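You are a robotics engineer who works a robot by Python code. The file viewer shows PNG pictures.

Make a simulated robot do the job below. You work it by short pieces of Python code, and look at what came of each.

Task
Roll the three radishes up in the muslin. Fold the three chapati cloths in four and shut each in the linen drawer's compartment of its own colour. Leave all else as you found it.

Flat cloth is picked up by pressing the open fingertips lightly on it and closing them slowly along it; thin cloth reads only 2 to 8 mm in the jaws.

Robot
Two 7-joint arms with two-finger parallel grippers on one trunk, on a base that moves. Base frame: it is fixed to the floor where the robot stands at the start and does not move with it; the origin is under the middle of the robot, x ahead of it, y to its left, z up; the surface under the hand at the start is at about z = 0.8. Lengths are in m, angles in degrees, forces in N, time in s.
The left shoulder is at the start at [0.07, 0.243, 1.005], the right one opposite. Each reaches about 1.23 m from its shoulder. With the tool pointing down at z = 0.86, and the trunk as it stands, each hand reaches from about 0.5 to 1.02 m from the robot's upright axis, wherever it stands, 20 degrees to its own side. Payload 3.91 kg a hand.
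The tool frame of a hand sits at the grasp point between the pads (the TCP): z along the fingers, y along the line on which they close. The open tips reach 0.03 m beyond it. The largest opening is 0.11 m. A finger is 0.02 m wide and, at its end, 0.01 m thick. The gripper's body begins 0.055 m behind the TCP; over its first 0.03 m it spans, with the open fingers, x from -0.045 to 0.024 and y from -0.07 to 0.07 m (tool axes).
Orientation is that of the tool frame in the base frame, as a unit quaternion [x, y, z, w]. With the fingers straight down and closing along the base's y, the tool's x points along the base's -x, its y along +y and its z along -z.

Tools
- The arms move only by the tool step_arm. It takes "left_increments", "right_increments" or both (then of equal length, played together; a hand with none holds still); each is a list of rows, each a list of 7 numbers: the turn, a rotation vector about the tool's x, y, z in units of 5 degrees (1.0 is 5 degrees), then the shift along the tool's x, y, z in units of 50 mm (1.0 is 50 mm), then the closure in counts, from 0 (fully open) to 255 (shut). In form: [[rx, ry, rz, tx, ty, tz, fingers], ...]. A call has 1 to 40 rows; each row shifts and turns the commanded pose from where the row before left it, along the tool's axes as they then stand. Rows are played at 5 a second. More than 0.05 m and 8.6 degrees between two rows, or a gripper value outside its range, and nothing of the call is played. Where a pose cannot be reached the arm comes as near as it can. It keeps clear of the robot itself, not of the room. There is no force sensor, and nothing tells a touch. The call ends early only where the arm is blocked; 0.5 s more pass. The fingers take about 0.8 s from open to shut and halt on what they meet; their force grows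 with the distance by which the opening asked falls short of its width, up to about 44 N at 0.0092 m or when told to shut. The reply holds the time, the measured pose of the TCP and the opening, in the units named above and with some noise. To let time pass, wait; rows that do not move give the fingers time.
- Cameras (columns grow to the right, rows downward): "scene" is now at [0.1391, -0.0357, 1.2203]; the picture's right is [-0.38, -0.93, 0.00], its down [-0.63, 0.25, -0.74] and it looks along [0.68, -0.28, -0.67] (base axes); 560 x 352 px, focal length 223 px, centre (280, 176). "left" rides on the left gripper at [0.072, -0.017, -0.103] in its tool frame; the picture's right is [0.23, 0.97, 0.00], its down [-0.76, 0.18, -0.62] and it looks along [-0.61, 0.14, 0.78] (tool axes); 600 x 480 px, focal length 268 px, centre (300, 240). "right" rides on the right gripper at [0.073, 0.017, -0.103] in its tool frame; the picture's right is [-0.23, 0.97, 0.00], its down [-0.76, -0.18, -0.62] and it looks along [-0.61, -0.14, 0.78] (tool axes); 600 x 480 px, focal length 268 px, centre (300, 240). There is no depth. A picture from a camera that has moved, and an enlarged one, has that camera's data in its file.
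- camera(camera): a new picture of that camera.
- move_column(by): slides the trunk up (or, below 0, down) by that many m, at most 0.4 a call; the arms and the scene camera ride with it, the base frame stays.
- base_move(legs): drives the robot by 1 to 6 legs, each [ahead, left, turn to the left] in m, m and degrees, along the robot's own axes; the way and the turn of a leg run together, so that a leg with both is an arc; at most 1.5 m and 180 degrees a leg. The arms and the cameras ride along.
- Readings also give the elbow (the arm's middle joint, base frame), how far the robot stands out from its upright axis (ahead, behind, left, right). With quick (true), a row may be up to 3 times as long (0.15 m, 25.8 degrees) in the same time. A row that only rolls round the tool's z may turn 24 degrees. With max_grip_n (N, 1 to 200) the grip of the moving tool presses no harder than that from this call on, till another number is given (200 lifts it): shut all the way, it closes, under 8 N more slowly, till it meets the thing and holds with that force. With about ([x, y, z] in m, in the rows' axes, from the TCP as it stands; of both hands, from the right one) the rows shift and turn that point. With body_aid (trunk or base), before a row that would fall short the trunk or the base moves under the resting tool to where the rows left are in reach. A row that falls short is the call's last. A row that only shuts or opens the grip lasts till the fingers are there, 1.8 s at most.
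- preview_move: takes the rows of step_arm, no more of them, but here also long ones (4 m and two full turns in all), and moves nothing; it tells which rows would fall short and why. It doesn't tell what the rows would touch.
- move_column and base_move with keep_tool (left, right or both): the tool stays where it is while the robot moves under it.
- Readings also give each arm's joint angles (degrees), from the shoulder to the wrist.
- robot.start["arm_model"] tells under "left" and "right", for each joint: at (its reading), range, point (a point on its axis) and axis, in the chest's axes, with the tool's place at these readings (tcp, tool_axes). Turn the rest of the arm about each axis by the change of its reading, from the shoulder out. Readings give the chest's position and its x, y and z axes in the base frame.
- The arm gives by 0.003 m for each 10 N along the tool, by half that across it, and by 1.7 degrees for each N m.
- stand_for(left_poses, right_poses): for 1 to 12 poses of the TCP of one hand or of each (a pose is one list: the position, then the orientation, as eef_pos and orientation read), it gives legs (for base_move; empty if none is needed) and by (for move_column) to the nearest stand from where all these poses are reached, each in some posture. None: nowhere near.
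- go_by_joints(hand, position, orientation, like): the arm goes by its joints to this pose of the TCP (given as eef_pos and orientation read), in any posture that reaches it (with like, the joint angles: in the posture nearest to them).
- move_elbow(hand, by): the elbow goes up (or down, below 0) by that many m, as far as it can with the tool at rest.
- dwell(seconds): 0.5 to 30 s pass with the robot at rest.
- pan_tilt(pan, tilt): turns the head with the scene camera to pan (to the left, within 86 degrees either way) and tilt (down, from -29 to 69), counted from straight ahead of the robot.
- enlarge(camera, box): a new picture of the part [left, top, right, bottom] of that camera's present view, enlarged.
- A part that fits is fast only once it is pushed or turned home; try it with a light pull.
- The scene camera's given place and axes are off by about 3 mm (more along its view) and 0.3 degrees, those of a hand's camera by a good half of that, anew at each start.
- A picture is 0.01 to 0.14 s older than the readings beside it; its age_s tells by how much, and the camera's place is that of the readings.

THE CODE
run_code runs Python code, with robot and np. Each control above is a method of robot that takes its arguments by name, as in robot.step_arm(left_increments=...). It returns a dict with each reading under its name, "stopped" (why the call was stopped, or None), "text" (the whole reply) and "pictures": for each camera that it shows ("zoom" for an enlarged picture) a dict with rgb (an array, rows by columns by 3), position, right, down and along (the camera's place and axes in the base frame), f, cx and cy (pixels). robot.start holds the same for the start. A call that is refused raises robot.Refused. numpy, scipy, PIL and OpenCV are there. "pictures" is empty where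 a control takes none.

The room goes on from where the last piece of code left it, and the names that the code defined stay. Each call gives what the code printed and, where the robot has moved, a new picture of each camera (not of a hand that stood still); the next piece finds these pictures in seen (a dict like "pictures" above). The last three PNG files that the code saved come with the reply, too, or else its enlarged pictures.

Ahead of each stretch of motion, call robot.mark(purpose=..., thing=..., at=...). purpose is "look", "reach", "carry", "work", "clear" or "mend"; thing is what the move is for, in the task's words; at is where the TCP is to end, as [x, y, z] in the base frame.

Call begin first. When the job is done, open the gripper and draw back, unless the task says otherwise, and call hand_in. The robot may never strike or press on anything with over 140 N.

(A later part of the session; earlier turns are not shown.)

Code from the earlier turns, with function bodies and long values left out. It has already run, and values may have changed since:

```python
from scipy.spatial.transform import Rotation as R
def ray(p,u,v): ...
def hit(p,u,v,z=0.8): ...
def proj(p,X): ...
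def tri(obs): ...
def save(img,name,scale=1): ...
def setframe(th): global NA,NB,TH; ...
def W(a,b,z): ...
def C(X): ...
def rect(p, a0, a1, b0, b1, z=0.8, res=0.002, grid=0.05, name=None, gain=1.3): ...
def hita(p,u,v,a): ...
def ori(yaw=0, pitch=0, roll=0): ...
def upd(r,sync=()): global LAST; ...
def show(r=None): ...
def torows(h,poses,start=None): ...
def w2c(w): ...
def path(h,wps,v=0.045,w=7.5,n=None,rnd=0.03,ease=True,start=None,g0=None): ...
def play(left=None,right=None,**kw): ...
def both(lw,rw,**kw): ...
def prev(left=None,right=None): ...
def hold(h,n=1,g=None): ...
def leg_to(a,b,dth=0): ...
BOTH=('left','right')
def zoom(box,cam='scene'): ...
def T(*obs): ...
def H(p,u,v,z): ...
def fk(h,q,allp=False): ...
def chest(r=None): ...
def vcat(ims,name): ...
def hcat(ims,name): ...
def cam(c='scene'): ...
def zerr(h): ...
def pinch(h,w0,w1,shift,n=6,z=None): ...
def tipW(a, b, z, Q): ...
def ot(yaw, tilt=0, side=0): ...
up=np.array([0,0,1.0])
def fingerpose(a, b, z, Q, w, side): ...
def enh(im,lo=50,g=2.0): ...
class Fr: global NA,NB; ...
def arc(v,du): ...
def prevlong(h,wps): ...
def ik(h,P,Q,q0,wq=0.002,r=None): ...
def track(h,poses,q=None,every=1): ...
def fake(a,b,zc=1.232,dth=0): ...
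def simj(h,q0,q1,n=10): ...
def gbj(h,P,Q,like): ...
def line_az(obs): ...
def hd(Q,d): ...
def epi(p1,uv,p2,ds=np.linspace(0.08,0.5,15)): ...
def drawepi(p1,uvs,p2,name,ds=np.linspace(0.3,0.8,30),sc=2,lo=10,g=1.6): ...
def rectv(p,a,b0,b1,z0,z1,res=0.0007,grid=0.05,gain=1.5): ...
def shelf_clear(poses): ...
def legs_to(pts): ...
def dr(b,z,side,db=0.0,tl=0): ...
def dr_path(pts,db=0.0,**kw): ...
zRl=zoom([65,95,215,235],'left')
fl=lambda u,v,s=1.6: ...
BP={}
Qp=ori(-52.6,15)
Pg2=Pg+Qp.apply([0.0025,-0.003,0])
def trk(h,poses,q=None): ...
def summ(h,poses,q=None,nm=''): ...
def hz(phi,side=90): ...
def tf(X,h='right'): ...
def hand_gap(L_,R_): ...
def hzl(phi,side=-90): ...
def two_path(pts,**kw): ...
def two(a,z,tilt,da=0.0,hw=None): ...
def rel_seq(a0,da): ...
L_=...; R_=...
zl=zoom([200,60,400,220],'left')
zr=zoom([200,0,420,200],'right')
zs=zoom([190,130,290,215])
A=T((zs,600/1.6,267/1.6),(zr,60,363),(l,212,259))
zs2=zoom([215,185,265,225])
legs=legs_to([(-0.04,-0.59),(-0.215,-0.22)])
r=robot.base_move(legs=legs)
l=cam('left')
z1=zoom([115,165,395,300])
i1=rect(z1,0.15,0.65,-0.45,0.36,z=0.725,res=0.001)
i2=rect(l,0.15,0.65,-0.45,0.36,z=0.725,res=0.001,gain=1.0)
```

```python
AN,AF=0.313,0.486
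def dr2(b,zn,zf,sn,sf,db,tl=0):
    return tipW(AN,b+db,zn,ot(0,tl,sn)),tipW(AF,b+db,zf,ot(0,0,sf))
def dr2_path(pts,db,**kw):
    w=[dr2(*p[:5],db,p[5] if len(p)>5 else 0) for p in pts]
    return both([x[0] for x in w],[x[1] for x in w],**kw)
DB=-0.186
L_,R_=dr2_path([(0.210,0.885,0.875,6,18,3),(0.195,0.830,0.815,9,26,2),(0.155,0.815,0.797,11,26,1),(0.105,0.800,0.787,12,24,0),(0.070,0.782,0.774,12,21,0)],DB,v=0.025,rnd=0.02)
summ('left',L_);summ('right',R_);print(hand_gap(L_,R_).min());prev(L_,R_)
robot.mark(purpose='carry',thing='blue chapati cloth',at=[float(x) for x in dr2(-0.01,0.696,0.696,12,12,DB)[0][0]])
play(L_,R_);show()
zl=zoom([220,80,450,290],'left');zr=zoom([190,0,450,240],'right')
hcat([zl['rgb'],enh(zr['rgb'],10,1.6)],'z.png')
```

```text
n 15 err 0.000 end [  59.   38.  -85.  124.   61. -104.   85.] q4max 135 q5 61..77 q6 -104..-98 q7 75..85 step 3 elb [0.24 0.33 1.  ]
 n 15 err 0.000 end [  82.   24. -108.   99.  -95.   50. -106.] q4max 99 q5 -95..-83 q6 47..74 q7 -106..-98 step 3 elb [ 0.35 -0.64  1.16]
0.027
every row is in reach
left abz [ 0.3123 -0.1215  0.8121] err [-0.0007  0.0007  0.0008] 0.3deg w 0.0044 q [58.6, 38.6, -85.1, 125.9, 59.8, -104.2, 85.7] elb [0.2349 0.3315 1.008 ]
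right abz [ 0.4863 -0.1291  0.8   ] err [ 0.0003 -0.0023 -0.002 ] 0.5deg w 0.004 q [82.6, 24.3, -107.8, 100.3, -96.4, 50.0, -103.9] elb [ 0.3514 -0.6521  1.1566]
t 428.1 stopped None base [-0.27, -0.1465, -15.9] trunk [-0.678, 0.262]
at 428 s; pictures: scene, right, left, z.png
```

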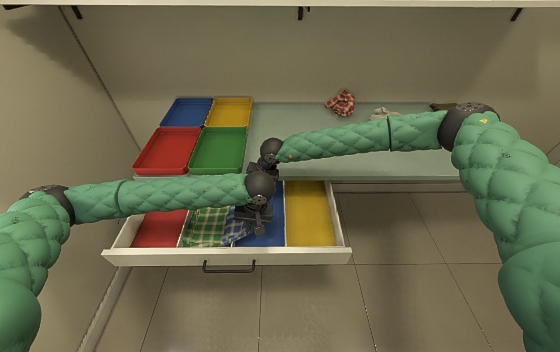

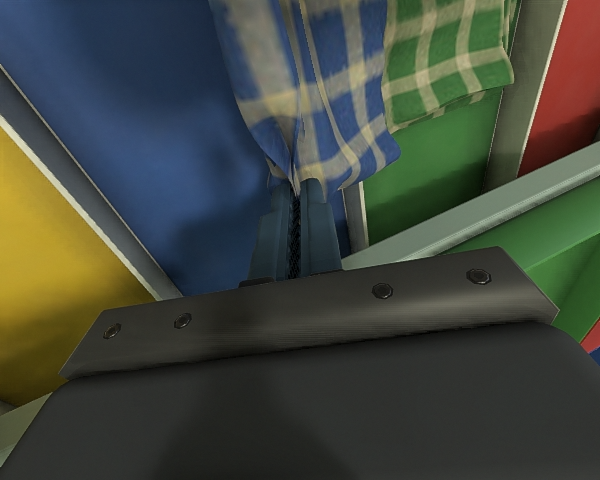

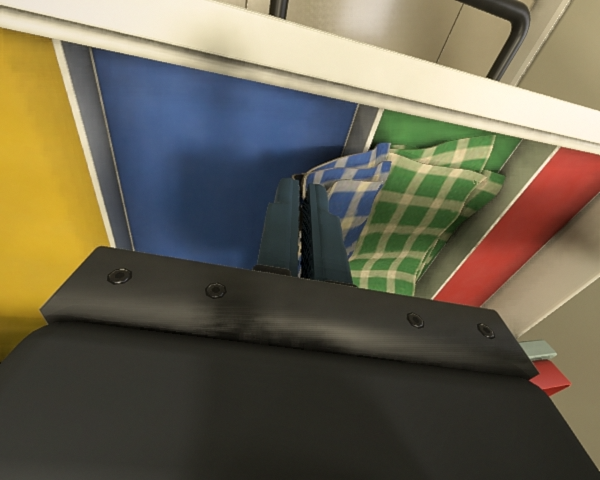

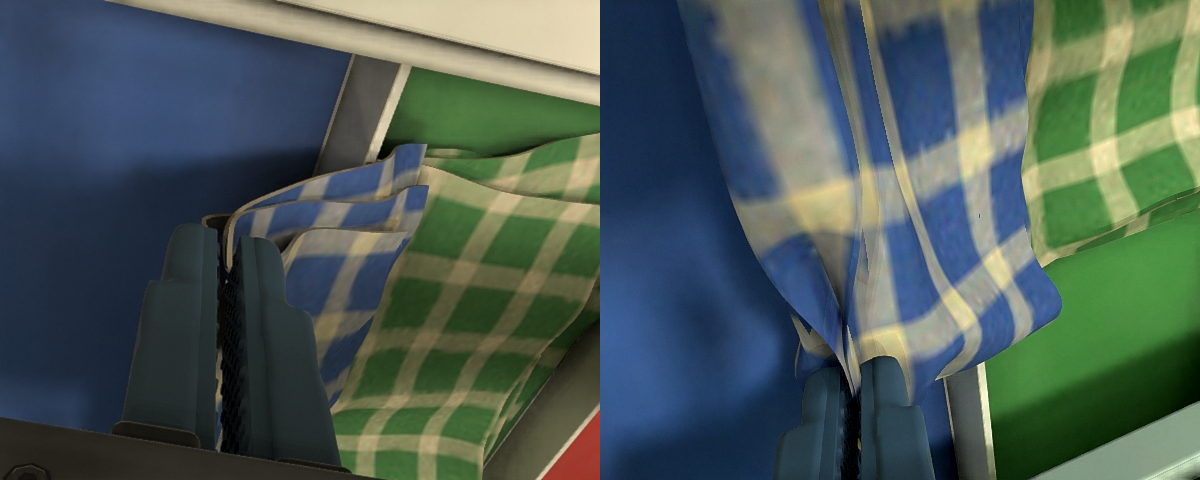

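```python
L_,R_=dr2_path([(0.024,0.748,0.745,12,16),(-0.002,0.714,0.714,12,12),(-0.010,0.696,0.696,12,12)],DB,v=0.02,rnd=0.015)
play(L_,R_);show()
l=cam('left');r=cam('right')
i2=rect(l,0.25,0.55,-0.27,-0.02,z=0.69,res=0.0006,gain=1.3)
i3=rect(r,0.25,0.55,-0.27,-0.02,z=0.69,res=0.0006,gain=1.7)
z1=zoom([215,190,305,260])
hcat([i2,i3,enh(z1['rgb'],10,1.6)],'z.png')
```

```text
left abz [ 0.3135 -0.2014  0.7276] err [0.0005 0.0008 0.0023] 0.4deg w 0.0041 q [54.7, 29.1, -89.3, 116.0, 53.7, -100.7, 87.3] elb [0.2523 0.2566 0.9494]
right abz [ 0.4868 -0.2049  0.7318] err [ 0.0008 -0.0027  0.0065] 0.9deg w 0.0051 q [81.5, 26.6, -113.5, 98.7, -100.0, 52.1, -105.5] elb [ 0.3408 -0.6759  1.147 ]
t 430.3 stopped None base [-0.2682, -0.152, -16.0] trunk [-0.678, 0.262]
at 430 s; pictures: scene, right, left, z.png
```

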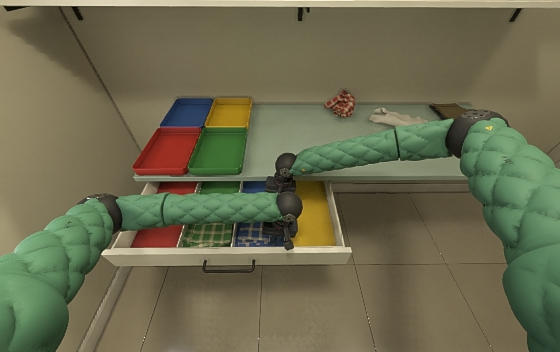

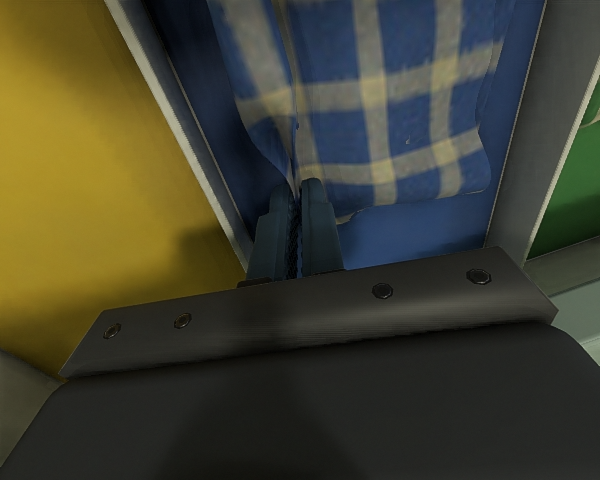

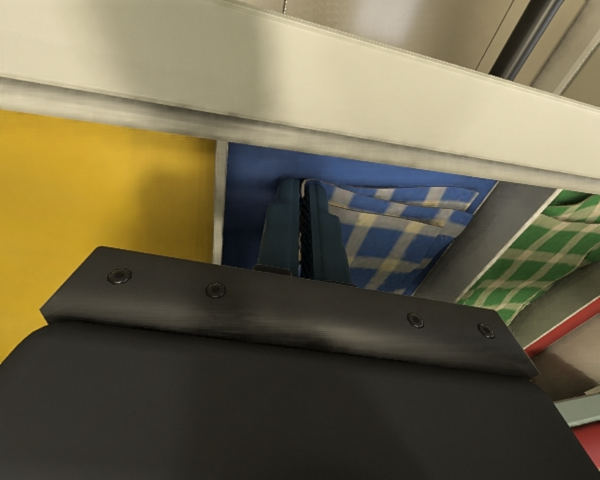

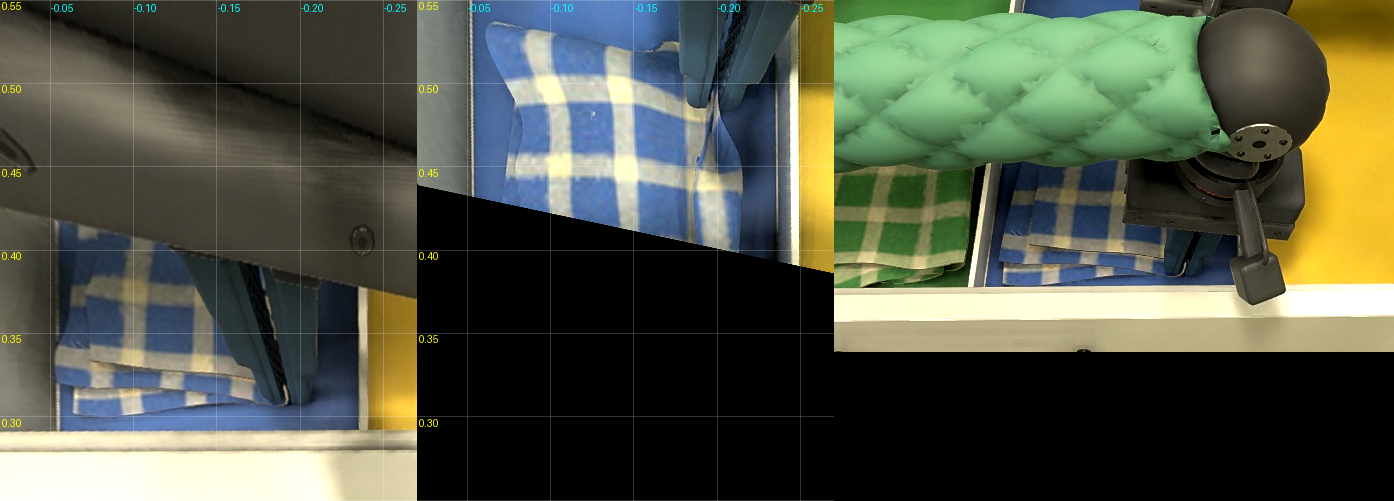

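```python
robot.mark(purpose='clear',thing='blue chapati cloth',at=[float(x) for x in dr2(-0.016,0.855,0.855,0,0,DB)[0][0]])
seq=[(-0.010,0.698,0.703,11,0.02),(-0.010,0.699,0.704,10,0.02),(-0.0105,0.700,0.705,10,0.02),(-0.012,0.706,0.710,10,0.02),(-0.014,0.718,0.720,9,0.02),(-0.016,0.737,0.737,8,0.022),(-0.016,0.765,0.765,6,0.026),(-0.016,0.80,0.80,3,0.03),(-0.016,0.835,0.835,1,0.034),(-0.016,0.855,0.855,0,0.036)]
L_=[(*dr2(b,zn,zf,s,s,DB)[0],w2c(w)) for b,zn,zf,s,w in seq];R_=[(*dr2(b,zn,zf,s,s,DB)[1],w2c(w)) for b,zn,zf,s,w in seq]
play(L_,R_);show()
l=cam('left');r=cam('right')
i2=rect(l,0.25,0.56,-0.27,-0.02,z=0.69,res=0.0006,gain=1.3)
i3=rect(zoom([220,0,480,200],'right'),0.25,0.56,-0.27,-0.02,z=0.69,res=0.0006,gain=1.8)
z1=zoom([205,175,315,260])
hcat([i2,i3,enh(z1['rgb'],10,1.6)],'z.png')
```

```text
left abz [ 0.3121 -0.202   0.8864] err [-0.0009 -0.      0.0014] 0.2deg w 0.036 q [59.6, 33.1, -77.6, 127.4, 66.1, -101.0, 89.2] elb [0.2649 0.2889 0.999 ]
right abz [ 0.4862 -0.2011  0.8864] err [0.0002 0.0009 0.0014] 0.4deg w 0.0352 q [94.6, 24.5, -112.1, 104.8, -91.9, 69.6, -100.2] elb [ 0.3535 -0.6552  1.2603]
t 434.0 stopped None base [-0.2681, -0.152, -16.0] trunk [-0.678, 0.262]
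at 434 s; pictures: scene, right, left, z.png
```

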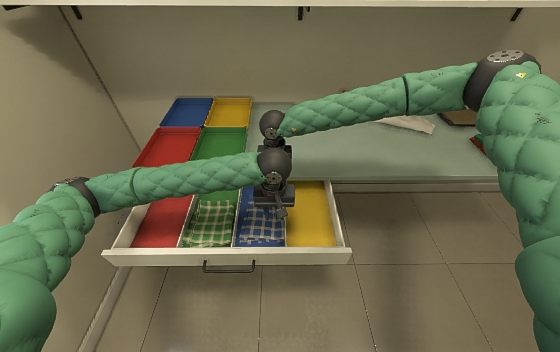

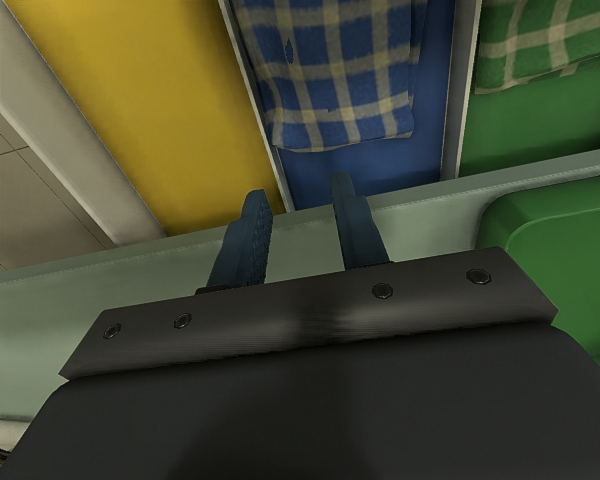

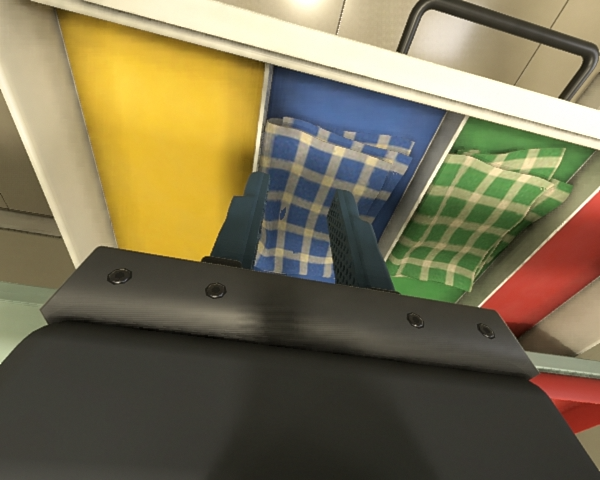

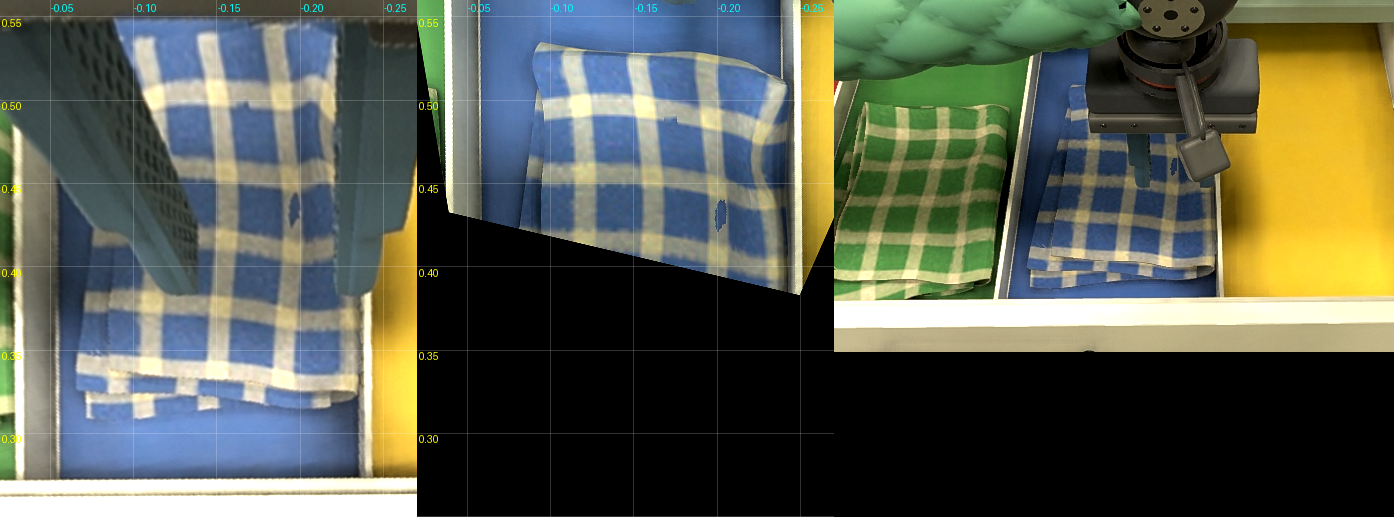

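```python
Rw=[(W(0.47,-0.32,0.95),ot(0),None),(W(0.335,-0.45,1.0),ot(0,10),w2c(0.036))]
Lw=[(W(0.33,-0.14,0.94),ot(-8,5),w2c(0.045)),(W(0.59,-0.085,0.97),ori(-50,20),w2c(0.062))]
L_,R_=both(Lw,Rw,v=0.045,rnd=0.08)
summ('left',L_);summ('right',R_);print(hand_gap(L_,R_))
if hand_gap(L_,R_).min()>0.015:
    robot.mark(purpose='clear',thing='blue chapati cloth',at=[float(x) for x in W(0.59,-0.085,0.97)])
    play(L_,R_);show()
    zG=zoom([170,172,300,262]);save(enh(zG['rgb'],10,1.5),'zG.png',2)
    zG2=zoom([225,185,295,255]);save(enh(zG2['rgb'],10,1.7),'zG2.png',2)
```

```text
n 9 err 0.000 end [ 69.  42. -71. 103.  73. -78.   8.] q4max 129 q5 67..73 q6 -101..-78 q7 8..85 step 12 elb [0.25 0.37 1.09]
 n 9 err 0.000 end [ 107.   60. -116.  137. -102.   74. -103.] q4max 137 q5 -102..-90 q6 69..74 q7 -106..-103 step 5 elb [ 0.14 -0.91  1.31]
[0.024 0.033 0.061 0.068 0.087 0.133 0.196 0.266 0.3  ]
left abz [ 0.5882 -0.084   0.969 ] err [-0.0018  0.001  -0.001 ] 0.2deg w 0.0621 q [69.2, 43.3, -71.0, 104.8, 73.3, -77.8, 8.6] elb [0.2491 0.3697 1.0959]
right abz [ 0.3325 -0.4498  1.0004] err [-0.0025  0.0002  0.0004] 0.3deg w 0.0352 q [107.5, 60.1, -115.3, 138.0, -102.0, 74.4, -101.7] elb [ 0.1358 -0.9145  1.3069]
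t 437.3 stopped None base [-0.2681, -0.152, -16.0] trunk [-0.678, 0.262]
at 437 s; pictures: scene, right, left, zG.png, zG2.png
```

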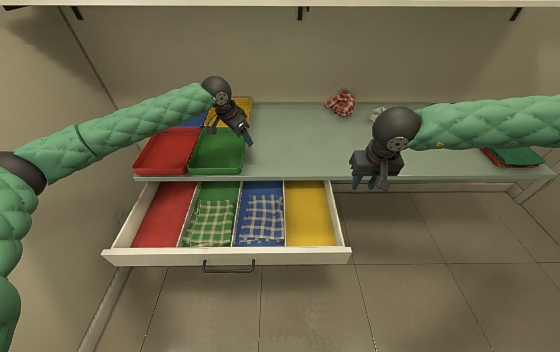

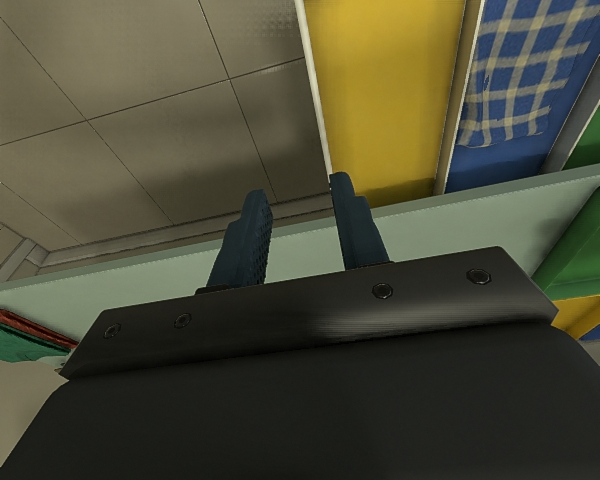

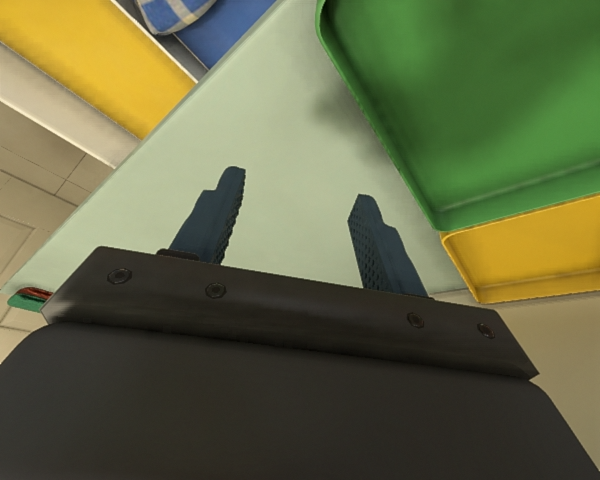

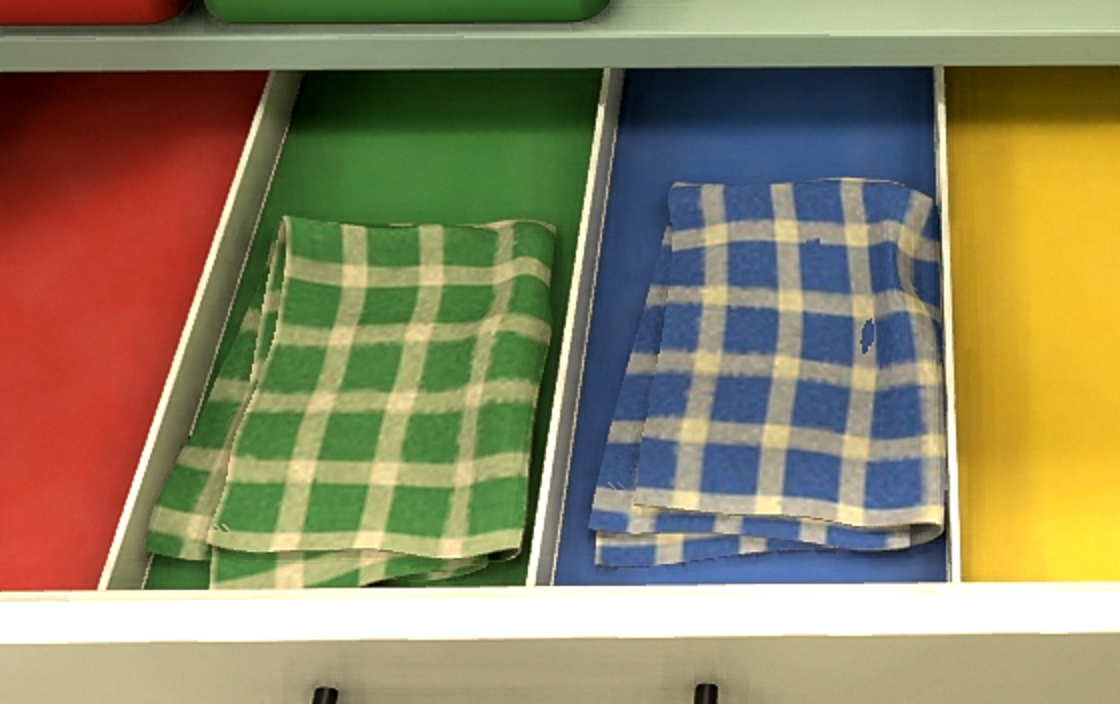

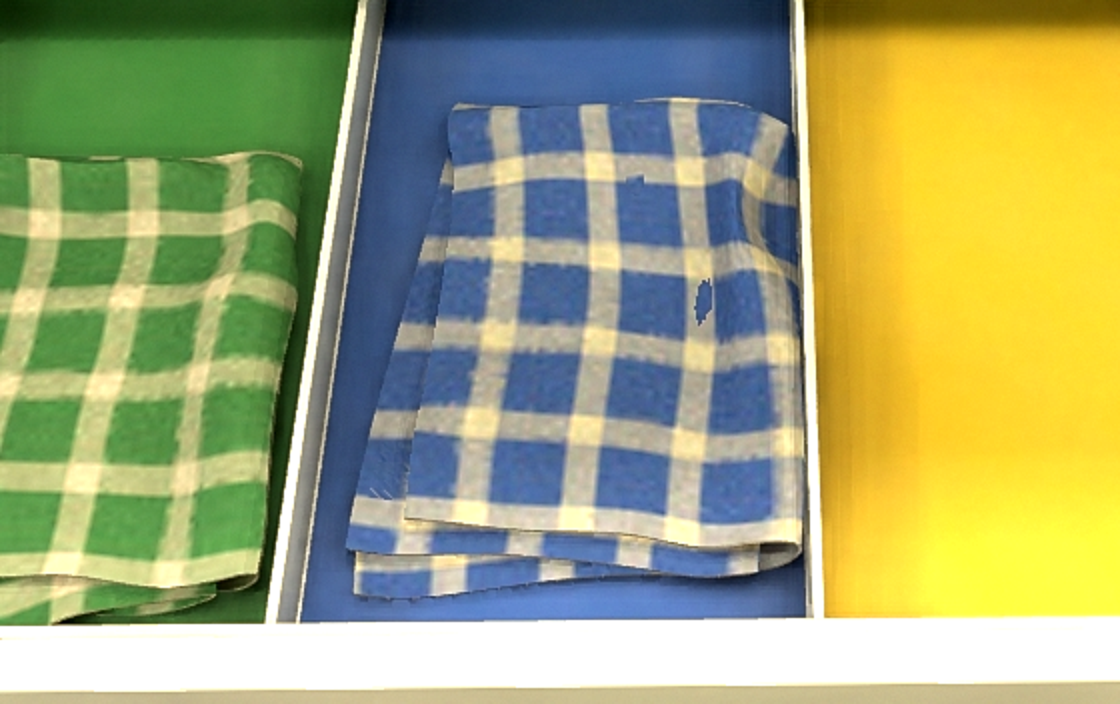

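```python
zl=zoom([115,0,245,70],'left');zr=zoom([445,0,600,165],'right')
hcat([enh(zl['rgb'],10,1.5),enh(zr['rgb'],5,2.4)],'z.png')
T((zG2,450/2,106/2),(zr,362,385));
i=rect(zG,0.25,0.58,-0.27,0.17,z=0.695,res=0.0005);i.save('a.png')
```

```text
[ 0.5696 -0.0802  0.6442] [array([ 1.9, 12.4]), array([ 4.9, 17.8])]
at 437 s; pictures: z.png, a.png
```

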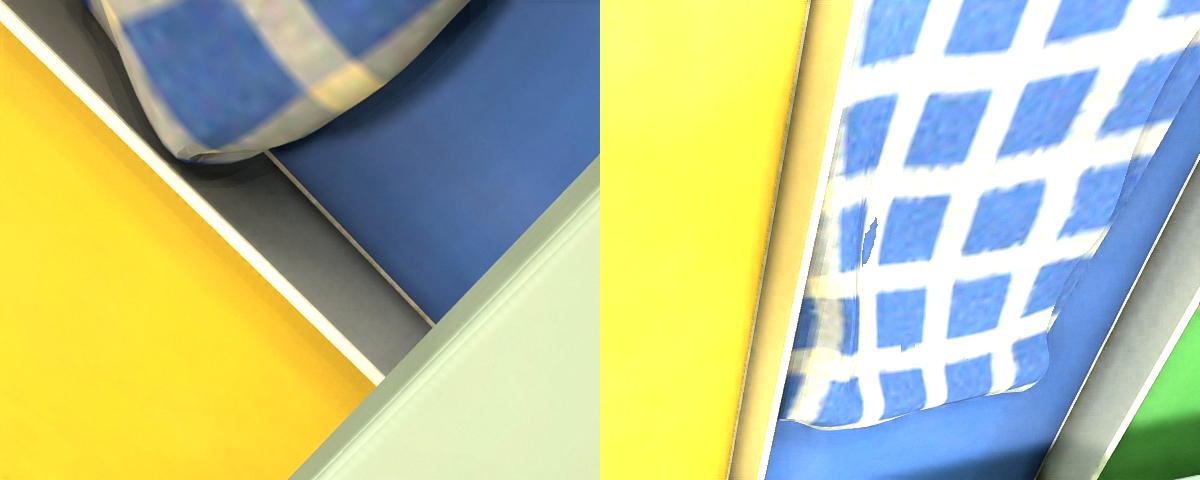

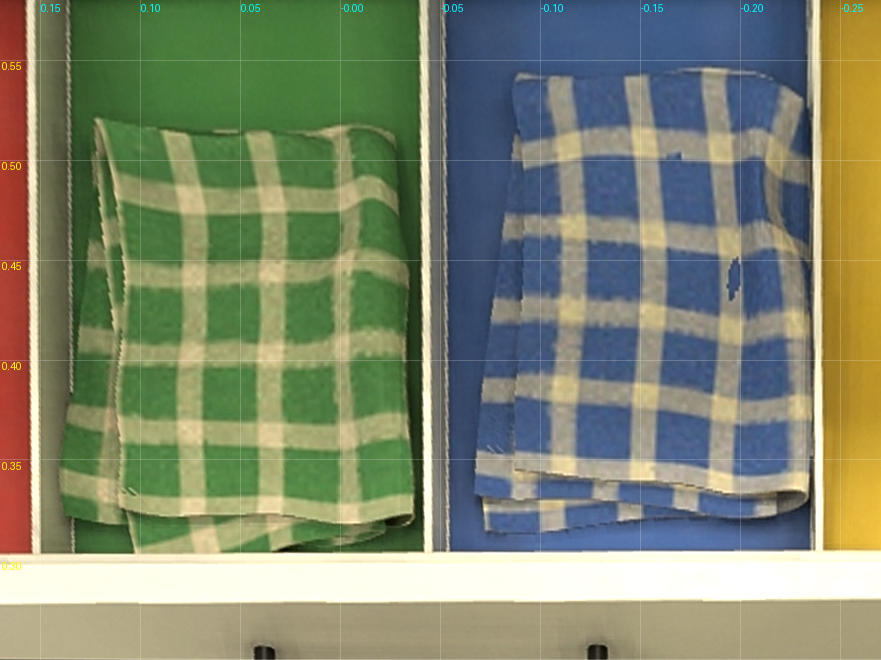

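```python
legs=legs_to([(-0.04,-0.60),(0.094,-0.640)]);print(legs)
robot.mark(purpose='reach',thing='red chapati cloth',at=[float(x) for x in W(0.90,-0.505,0.97)])
r=robot.base_move(legs=legs);upd(r,BOTH);show();print(C(r['robot x, y, heading'][:2]+[0]))
l=cam('left');zs=zoom([235,108,305,165]);save(enh(zs['rgb'],10,1.5),'a.png',2)
```

```text
[[0.18000711354744056, -0.3802544759579934, 0.0], [0.13427598492644138, -0.03906353634828898, 0.0]]
left abz [ 0.8978 -0.4994  0.9708] err [0. 0. 0.] 0.0deg w 0.0621 q [69.1, 43.5, -70.9, 105.1, 73.3, -77.9, 8.6] elb [ 0.5579 -0.0442  1.0951]
right abz [ 0.6417 -0.8666  1.0015] err [0. 0. 0.] 0.0deg w 0.0352 q [107.6, 60.2, -115.3, 138.3, -102.6, 74.5, -101.3] elb [ 0.4428 -1.329   1.3049]
t 441.6 stopped None base [-0.083, -0.6303, -15.9] trunk [-0.678, 0.262]
[ 0.0896 -0.6294  0.    ]
at 442 s; pictures: scene, right, left, a.png
```

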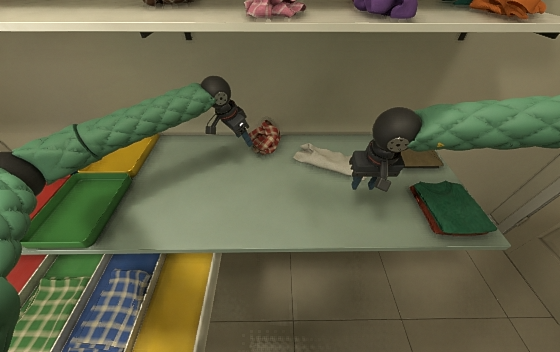

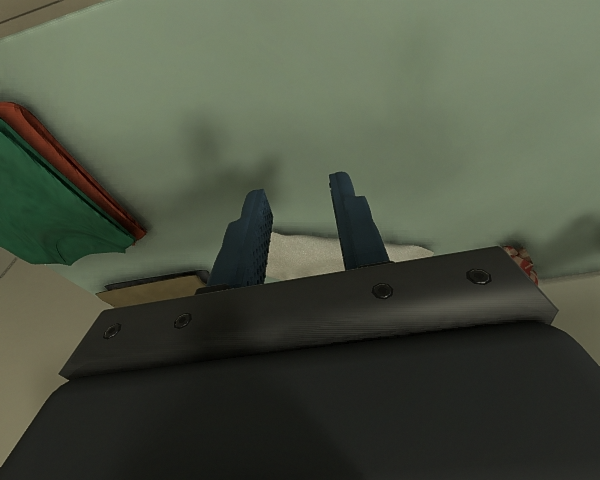

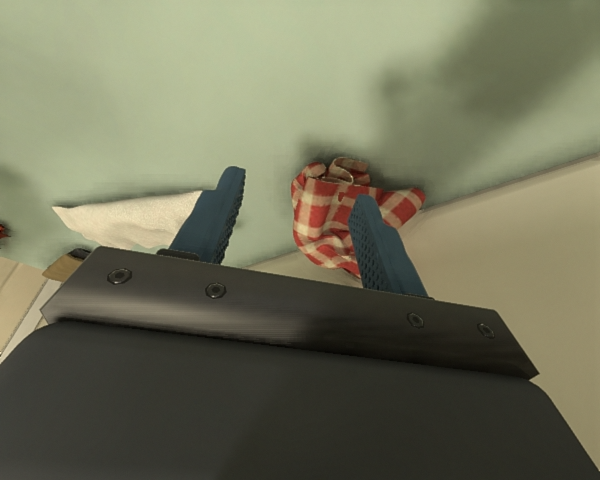

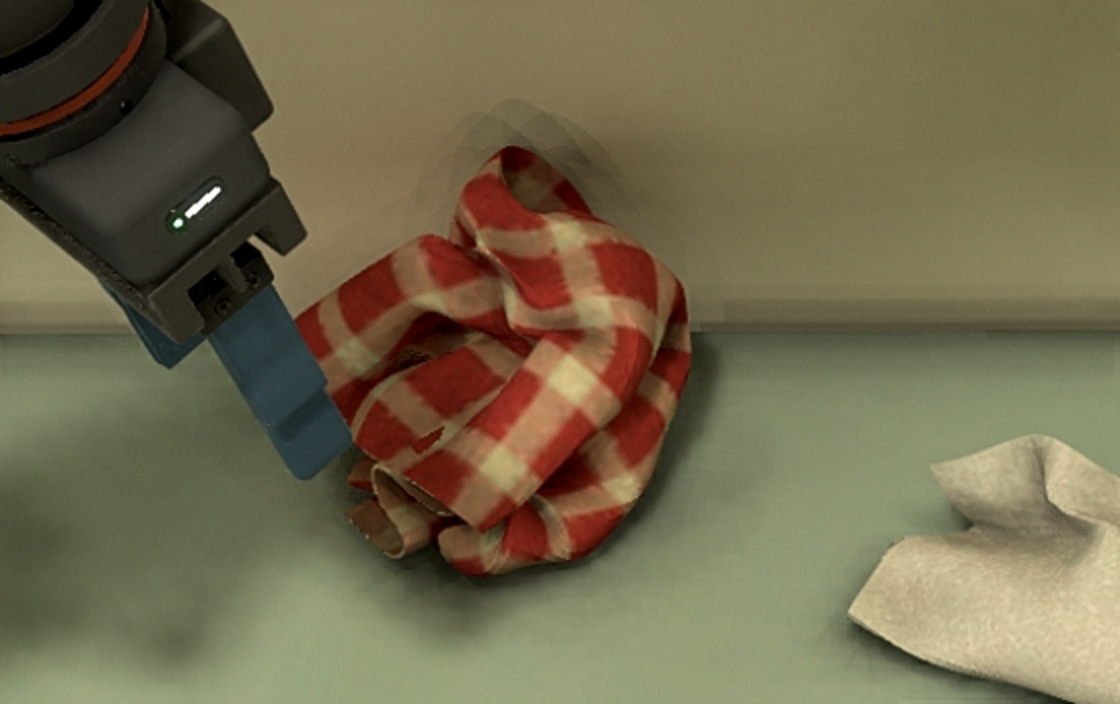

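```python
zl=zoom([305,135,395,205],'left');save(enh(zl['rgb'],10,1.4),'a.png',2)
for k in ('K1','bend','Stop','notch'):
    X=BP[k]+np.array([0,-0.2,0]);print(k,proj(zl,W(*X))*2,proj(zs,W(*X))*2)
```

```text
K1 [782.8593 464.5458] [361.9634 527.1855]
bend [312.4723 456.24  ] [423.9467 555.8272]
Stop [552.6664 714.6476] [396.6993 481.3963]
notch [822.8868 605.5885] [363.6791 492.8854]
at 442 s; pictures: a.png
```

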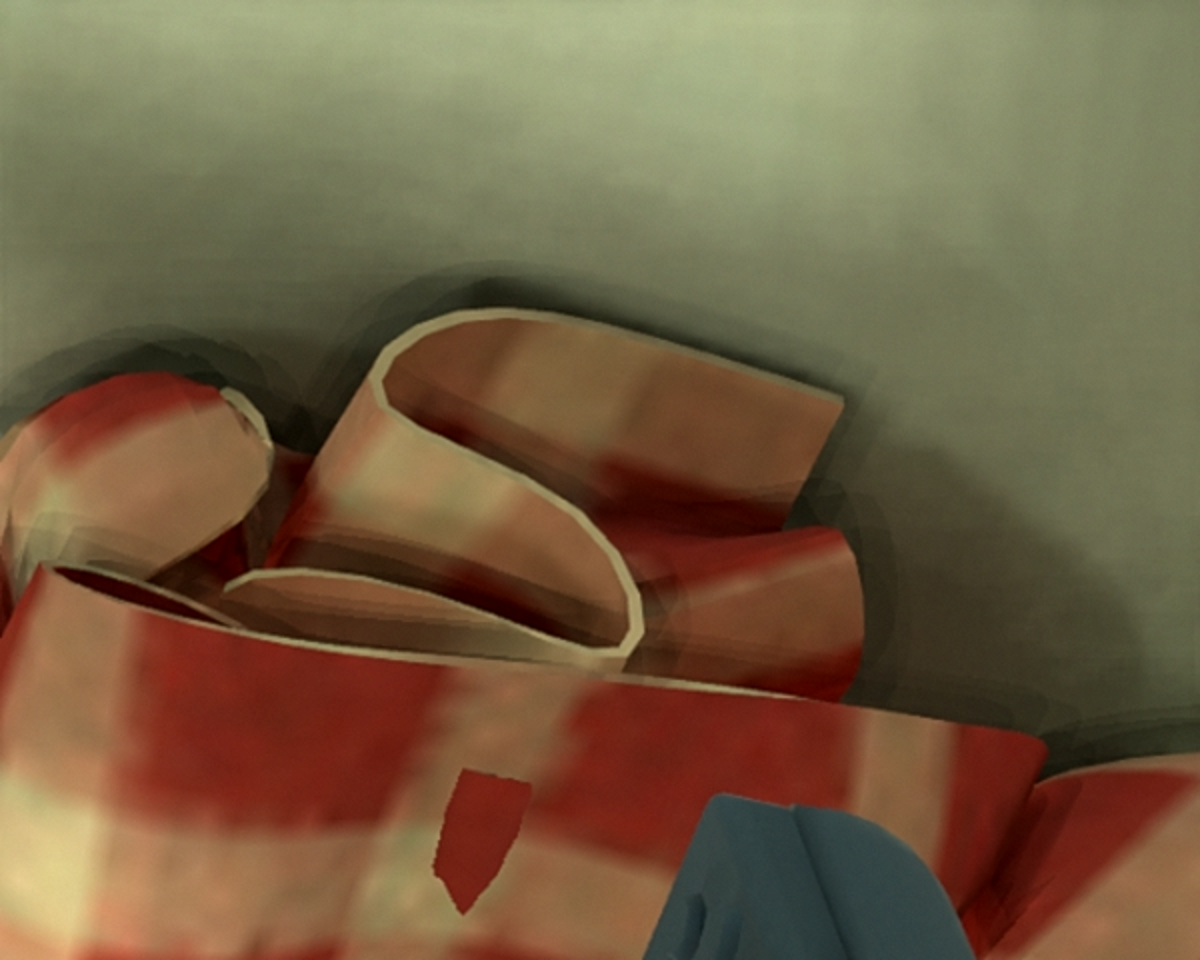

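```python
K1r=T((zl,843/2,402/2),(zs,346/2,513/2),(zRl,*fl(285,500)))
Br=T((zl,378/2,378/2),(zs,402/2,549/2),(zRl,*fl(452,582)))
Sr=T((zl,632/2,640/2),(zs,378/2,464/2),(zRl,*fl(403,452)))
print(K1r-np.array([1.0214,-0.3189,0.8067]),Br-np.array([0.988,-0.3455,0.8207]),Sr-np.array([1.0089,-0.3342,0.8341]))
print(C(Pg2))
```

```text
[ 1.0237 -0.5126  0.8064] [array([ 2.5, 15.9]), array([-1.5,  6.7]), array([-2.4,  5.6])]
[ 0.9886 -0.5366  0.8206] [array([ 2.4, 12.9]), array([-1.3,  4.3]), array([-2. ,  2.8])]
[ 1.0124 -0.5275  0.8364] [array([ 0.8, 22.3]), array([-1.5,  8.1]), array([-0.8,  6.4])]
[ 0.0023 -0.1937 -0.0003] [ 0.0006 -0.1911 -0.0001] [ 0.0035 -0.1933  0.0023]
[ 1.0024 -0.3297  0.8315]
at 442 s; pictures: none, as the robot has not moved
```

```python
Pg3=W(1.0044,-0.5224,0.8345)
L_=path('left',[(Pg3-Qp.apply([0,0,0.065]),Qp,w2c(0.06)),(Pg3-Qp.apply([0,0,0.03]),Qp,None)],v=0.035,rnd=0.02)[:-1]
L_+=[(Pg3-Qp.apply([0,0,d]),Qp,w2c(0.06)) for d in (0.025,0.010,0.002)]
L_+=[(Pg3+up*0.0005*(i-2),Qp,w2c(w)) for i,w in enumerate((0.055,0.044,0.032,0.02,0.008,0,0))]
summ('left',L_);print(shelf_clear(L_),[C(p[0]).round(3) for p in L_[:8]])
robot.mark(purpose='reach',thing='red chapati cloth',at=[float(x) for x in Pg3])
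play(L_);show()
zD=zoom([200,90,400,260],'left');save(enh(zD['rgb'],10,1.4),'z.png',1.5)
```

```text
n 15 err 0.000 end [ 66.  31. -76.  80.  71. -73.  -6.] q4max 101 q5 71..73 q6 -78..-73 q7 -6..6 step 5 elb [ 0.61 -0.14  1.05]
0.069 [array([ 0.913, -0.501,  0.96 ]), array([ 0.937, -0.503,  0.941]), array([ 0.962, -0.506,  0.922]), array([ 0.986, -0.508,  0.903]), array([ 0.997, -0.513,  0.877]), array([ 1.   , -0.517,  0.859]), array([ 1.003, -0.52 ,  0.844]), array([ 1.004, -0.522,  0.836])]
left abz [ 1.0067 -0.5226  0.8387] err [ 0.0023 -0.0002  0.0022] 0.4deg w 0.0033 q [66.5, 31.9, -75.1, 81.7, 70.8, -73.6, -5.2] elb [ 0.6075 -0.1345  1.0488]
right abz [ 0.6434 -0.8669  1.0002] err [ 0.0018 -0.0003 -0.0013] 0.0deg w 0.0352 q [107.5, 60.1, -115.3, 138.2, -102.6, 74.5, -101.3] elb [ 0.4428 -1.329   1.3049]
t 451.0 stopped None base [-0.0833, -0.6301, -15.9] trunk [-0.678, 0.262]
at 451 s; pictures: scene, left, z.png
```

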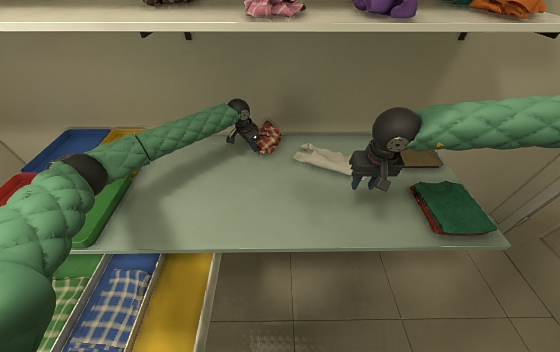

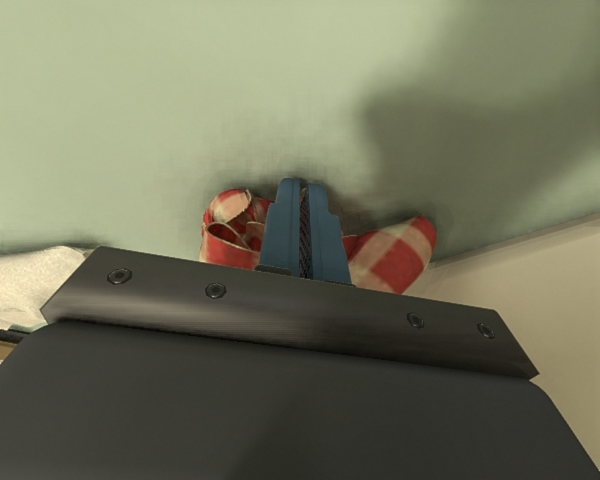

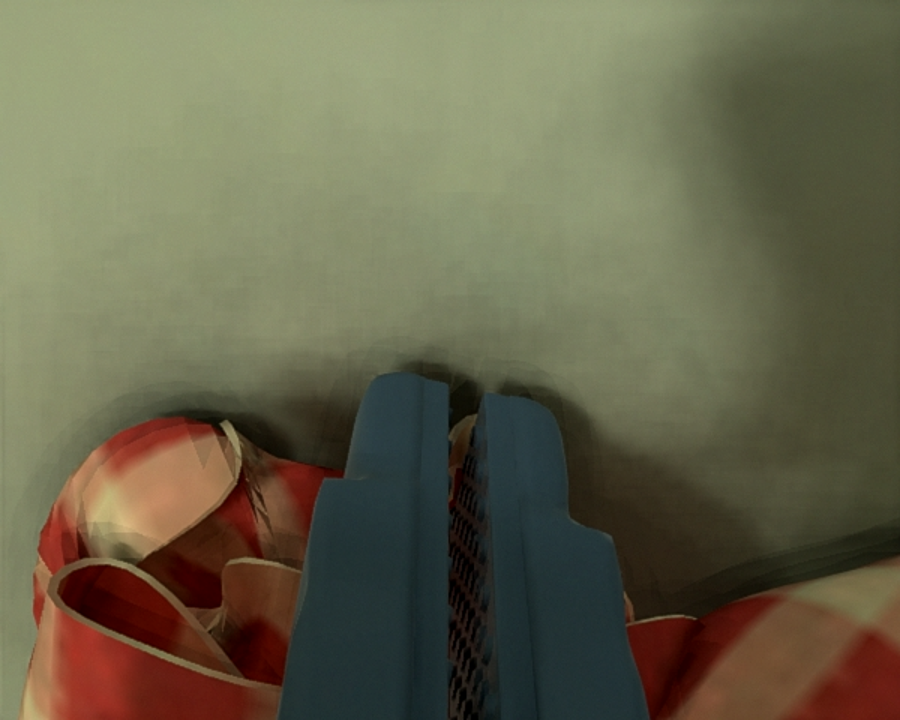

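```python
L_=path('left',[(W(0.975,-0.515,0.90),Qp,255),(W(0.725,-0.46,1.03),ot(-42,8),255),(W(0.685,-0.43,1.18),ot(-25,0),255),(W(0.695,-0.41,1.332),ot(-7,0),255)],v=0.04,rnd=0.07)
Qg=hz(63,84);Pst=W(0.617,-0.545,1.175)
R_=path('right',[(W(0.655,-0.72,1.09),hz(55,45)*R.from_euler('z',np.radians(-25)),None),(Pst,Qg,w2c(0.036))],v=0.045,w=8.2,rnd=0.06)
R_=hold('right',3)+R_
summ('left',L_);summ('right',R_);print(shelf_clear(L_),hand_gap(L_,R_));prev(L_,R_)
```

```text
n 18 err 0.000 end [  98.   50.  -65.  117.  110. -115.   66.] q4max 126 q5 72..110 q6 -115..-75 q7 -4..66 step 6 elb [0.53 0.01 1.3 ]
 n 23 err 0.000 end [  66.   40.  -71.  143. -160.   41.   57.] q4max 143 q5 -160..-92 q6 39..74 q7 -102..57 step 13 elb [ 0.56 -1.2   1.06]
0.048 [0.374 0.355 0.333 0.308 0.283 0.263 0.248 0.238 0.233 0.234 0.234 0.228
 0.227 0.23  0.237 0.247 0.256 0.257 0.241 0.227 0.21  0.179 0.165]
every row is in reach
at 451 s; pictures: scene
```

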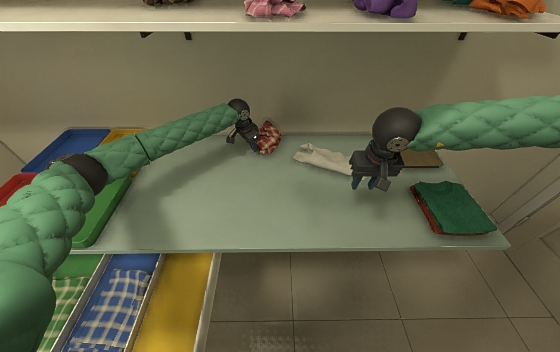

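```python
robot.mark(purpose='carry',thing='red chapati cloth',at=[float(x) for x in W(0.695,-0.41,1.332)])
play(L_,R_);show()
zF=zoom([140,15,270,200]);save(enh(zF['rgb'],10,1.5),'a.png',2)
```

```text
left abz [ 0.6972 -0.4109  1.3302] err [ 0.0022 -0.0009 -0.0018] 0.3deg w 0.0026 q [100.1, 51.2, -66.4, 118.1, 111.3, -114.0, 66.2] elb [0.5207 0.0044 1.3092]
right abz [ 0.6191 -0.5466  1.1738] err [ 0.0021 -0.0016 -0.0012] 0.1deg w 0.0352 q [65.7, 39.8, -70.9, 143.4, -159.7, 41.9, 56.8] elb [ 0.5593 -1.1974  1.0603]
t 457.0 stopped None base [-0.0833, -0.6301, -15.9] trunk [-0.678, 0.262]
at 457 s; pictures: scene, right, left, a.png
```

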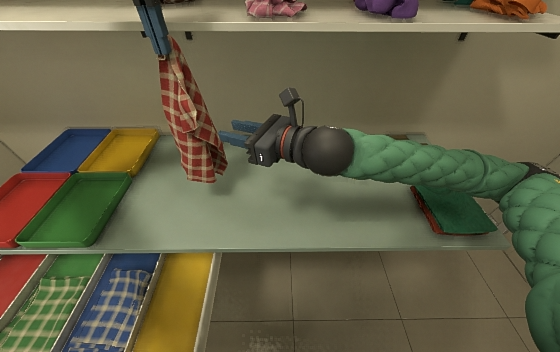

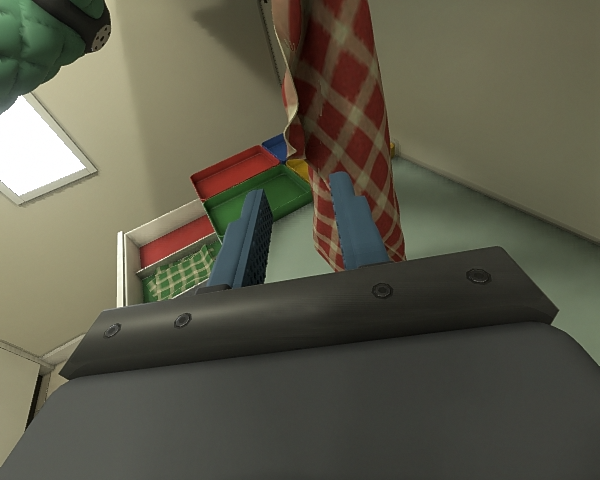

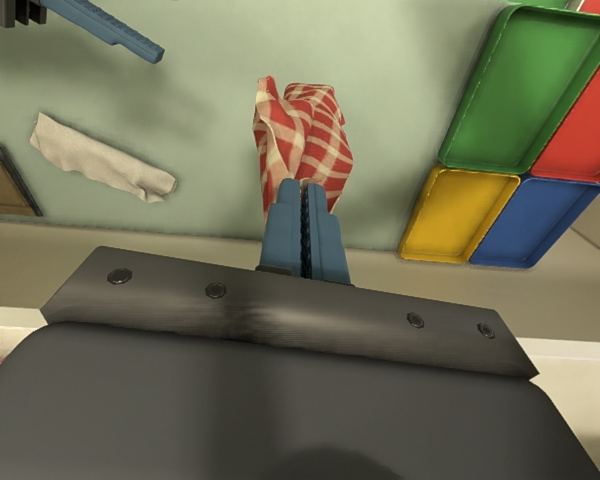

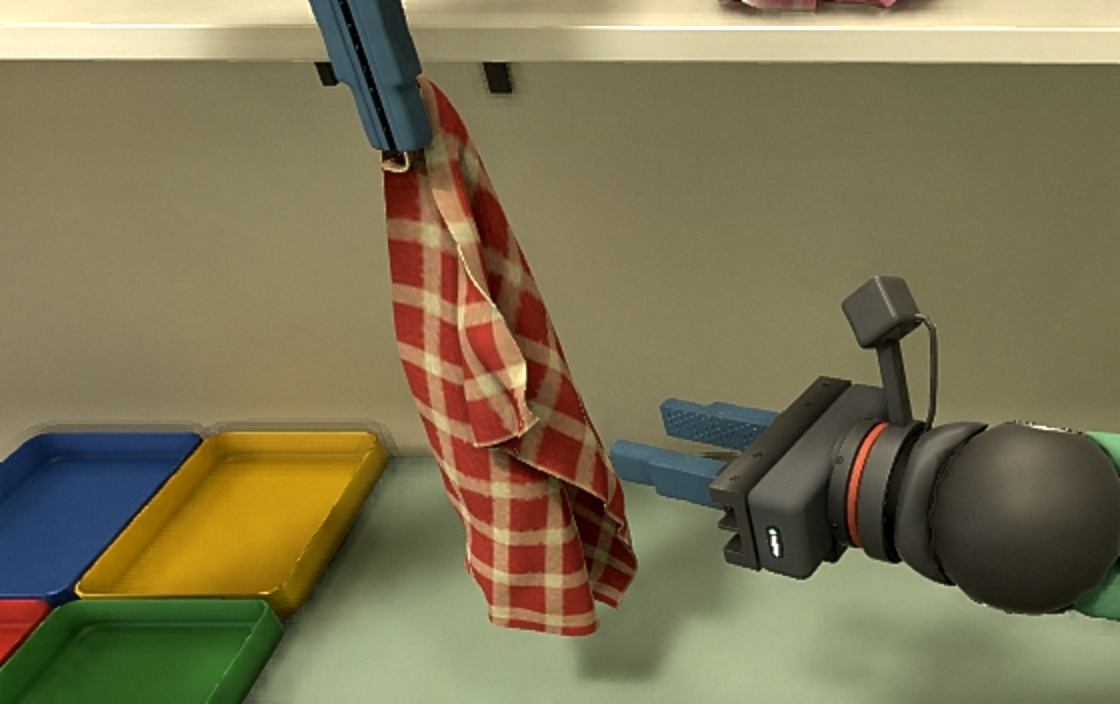

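```python
zF=zoom([175,100,225,145]);zFr=zoom([255,100,345,185],'right');zFl=zoom([240,60,310,130],'left')
save(enh(zF['rgb'],10,1.6),'a.png',2);save(enh(zFr['rgb'],10,2.0),'b.png',1.6);save(enh(zFl['rgb'],10,1.1),'c.png',1.6)
```

```text
at 461 s; pictures: a.png, b.png, c.png
```

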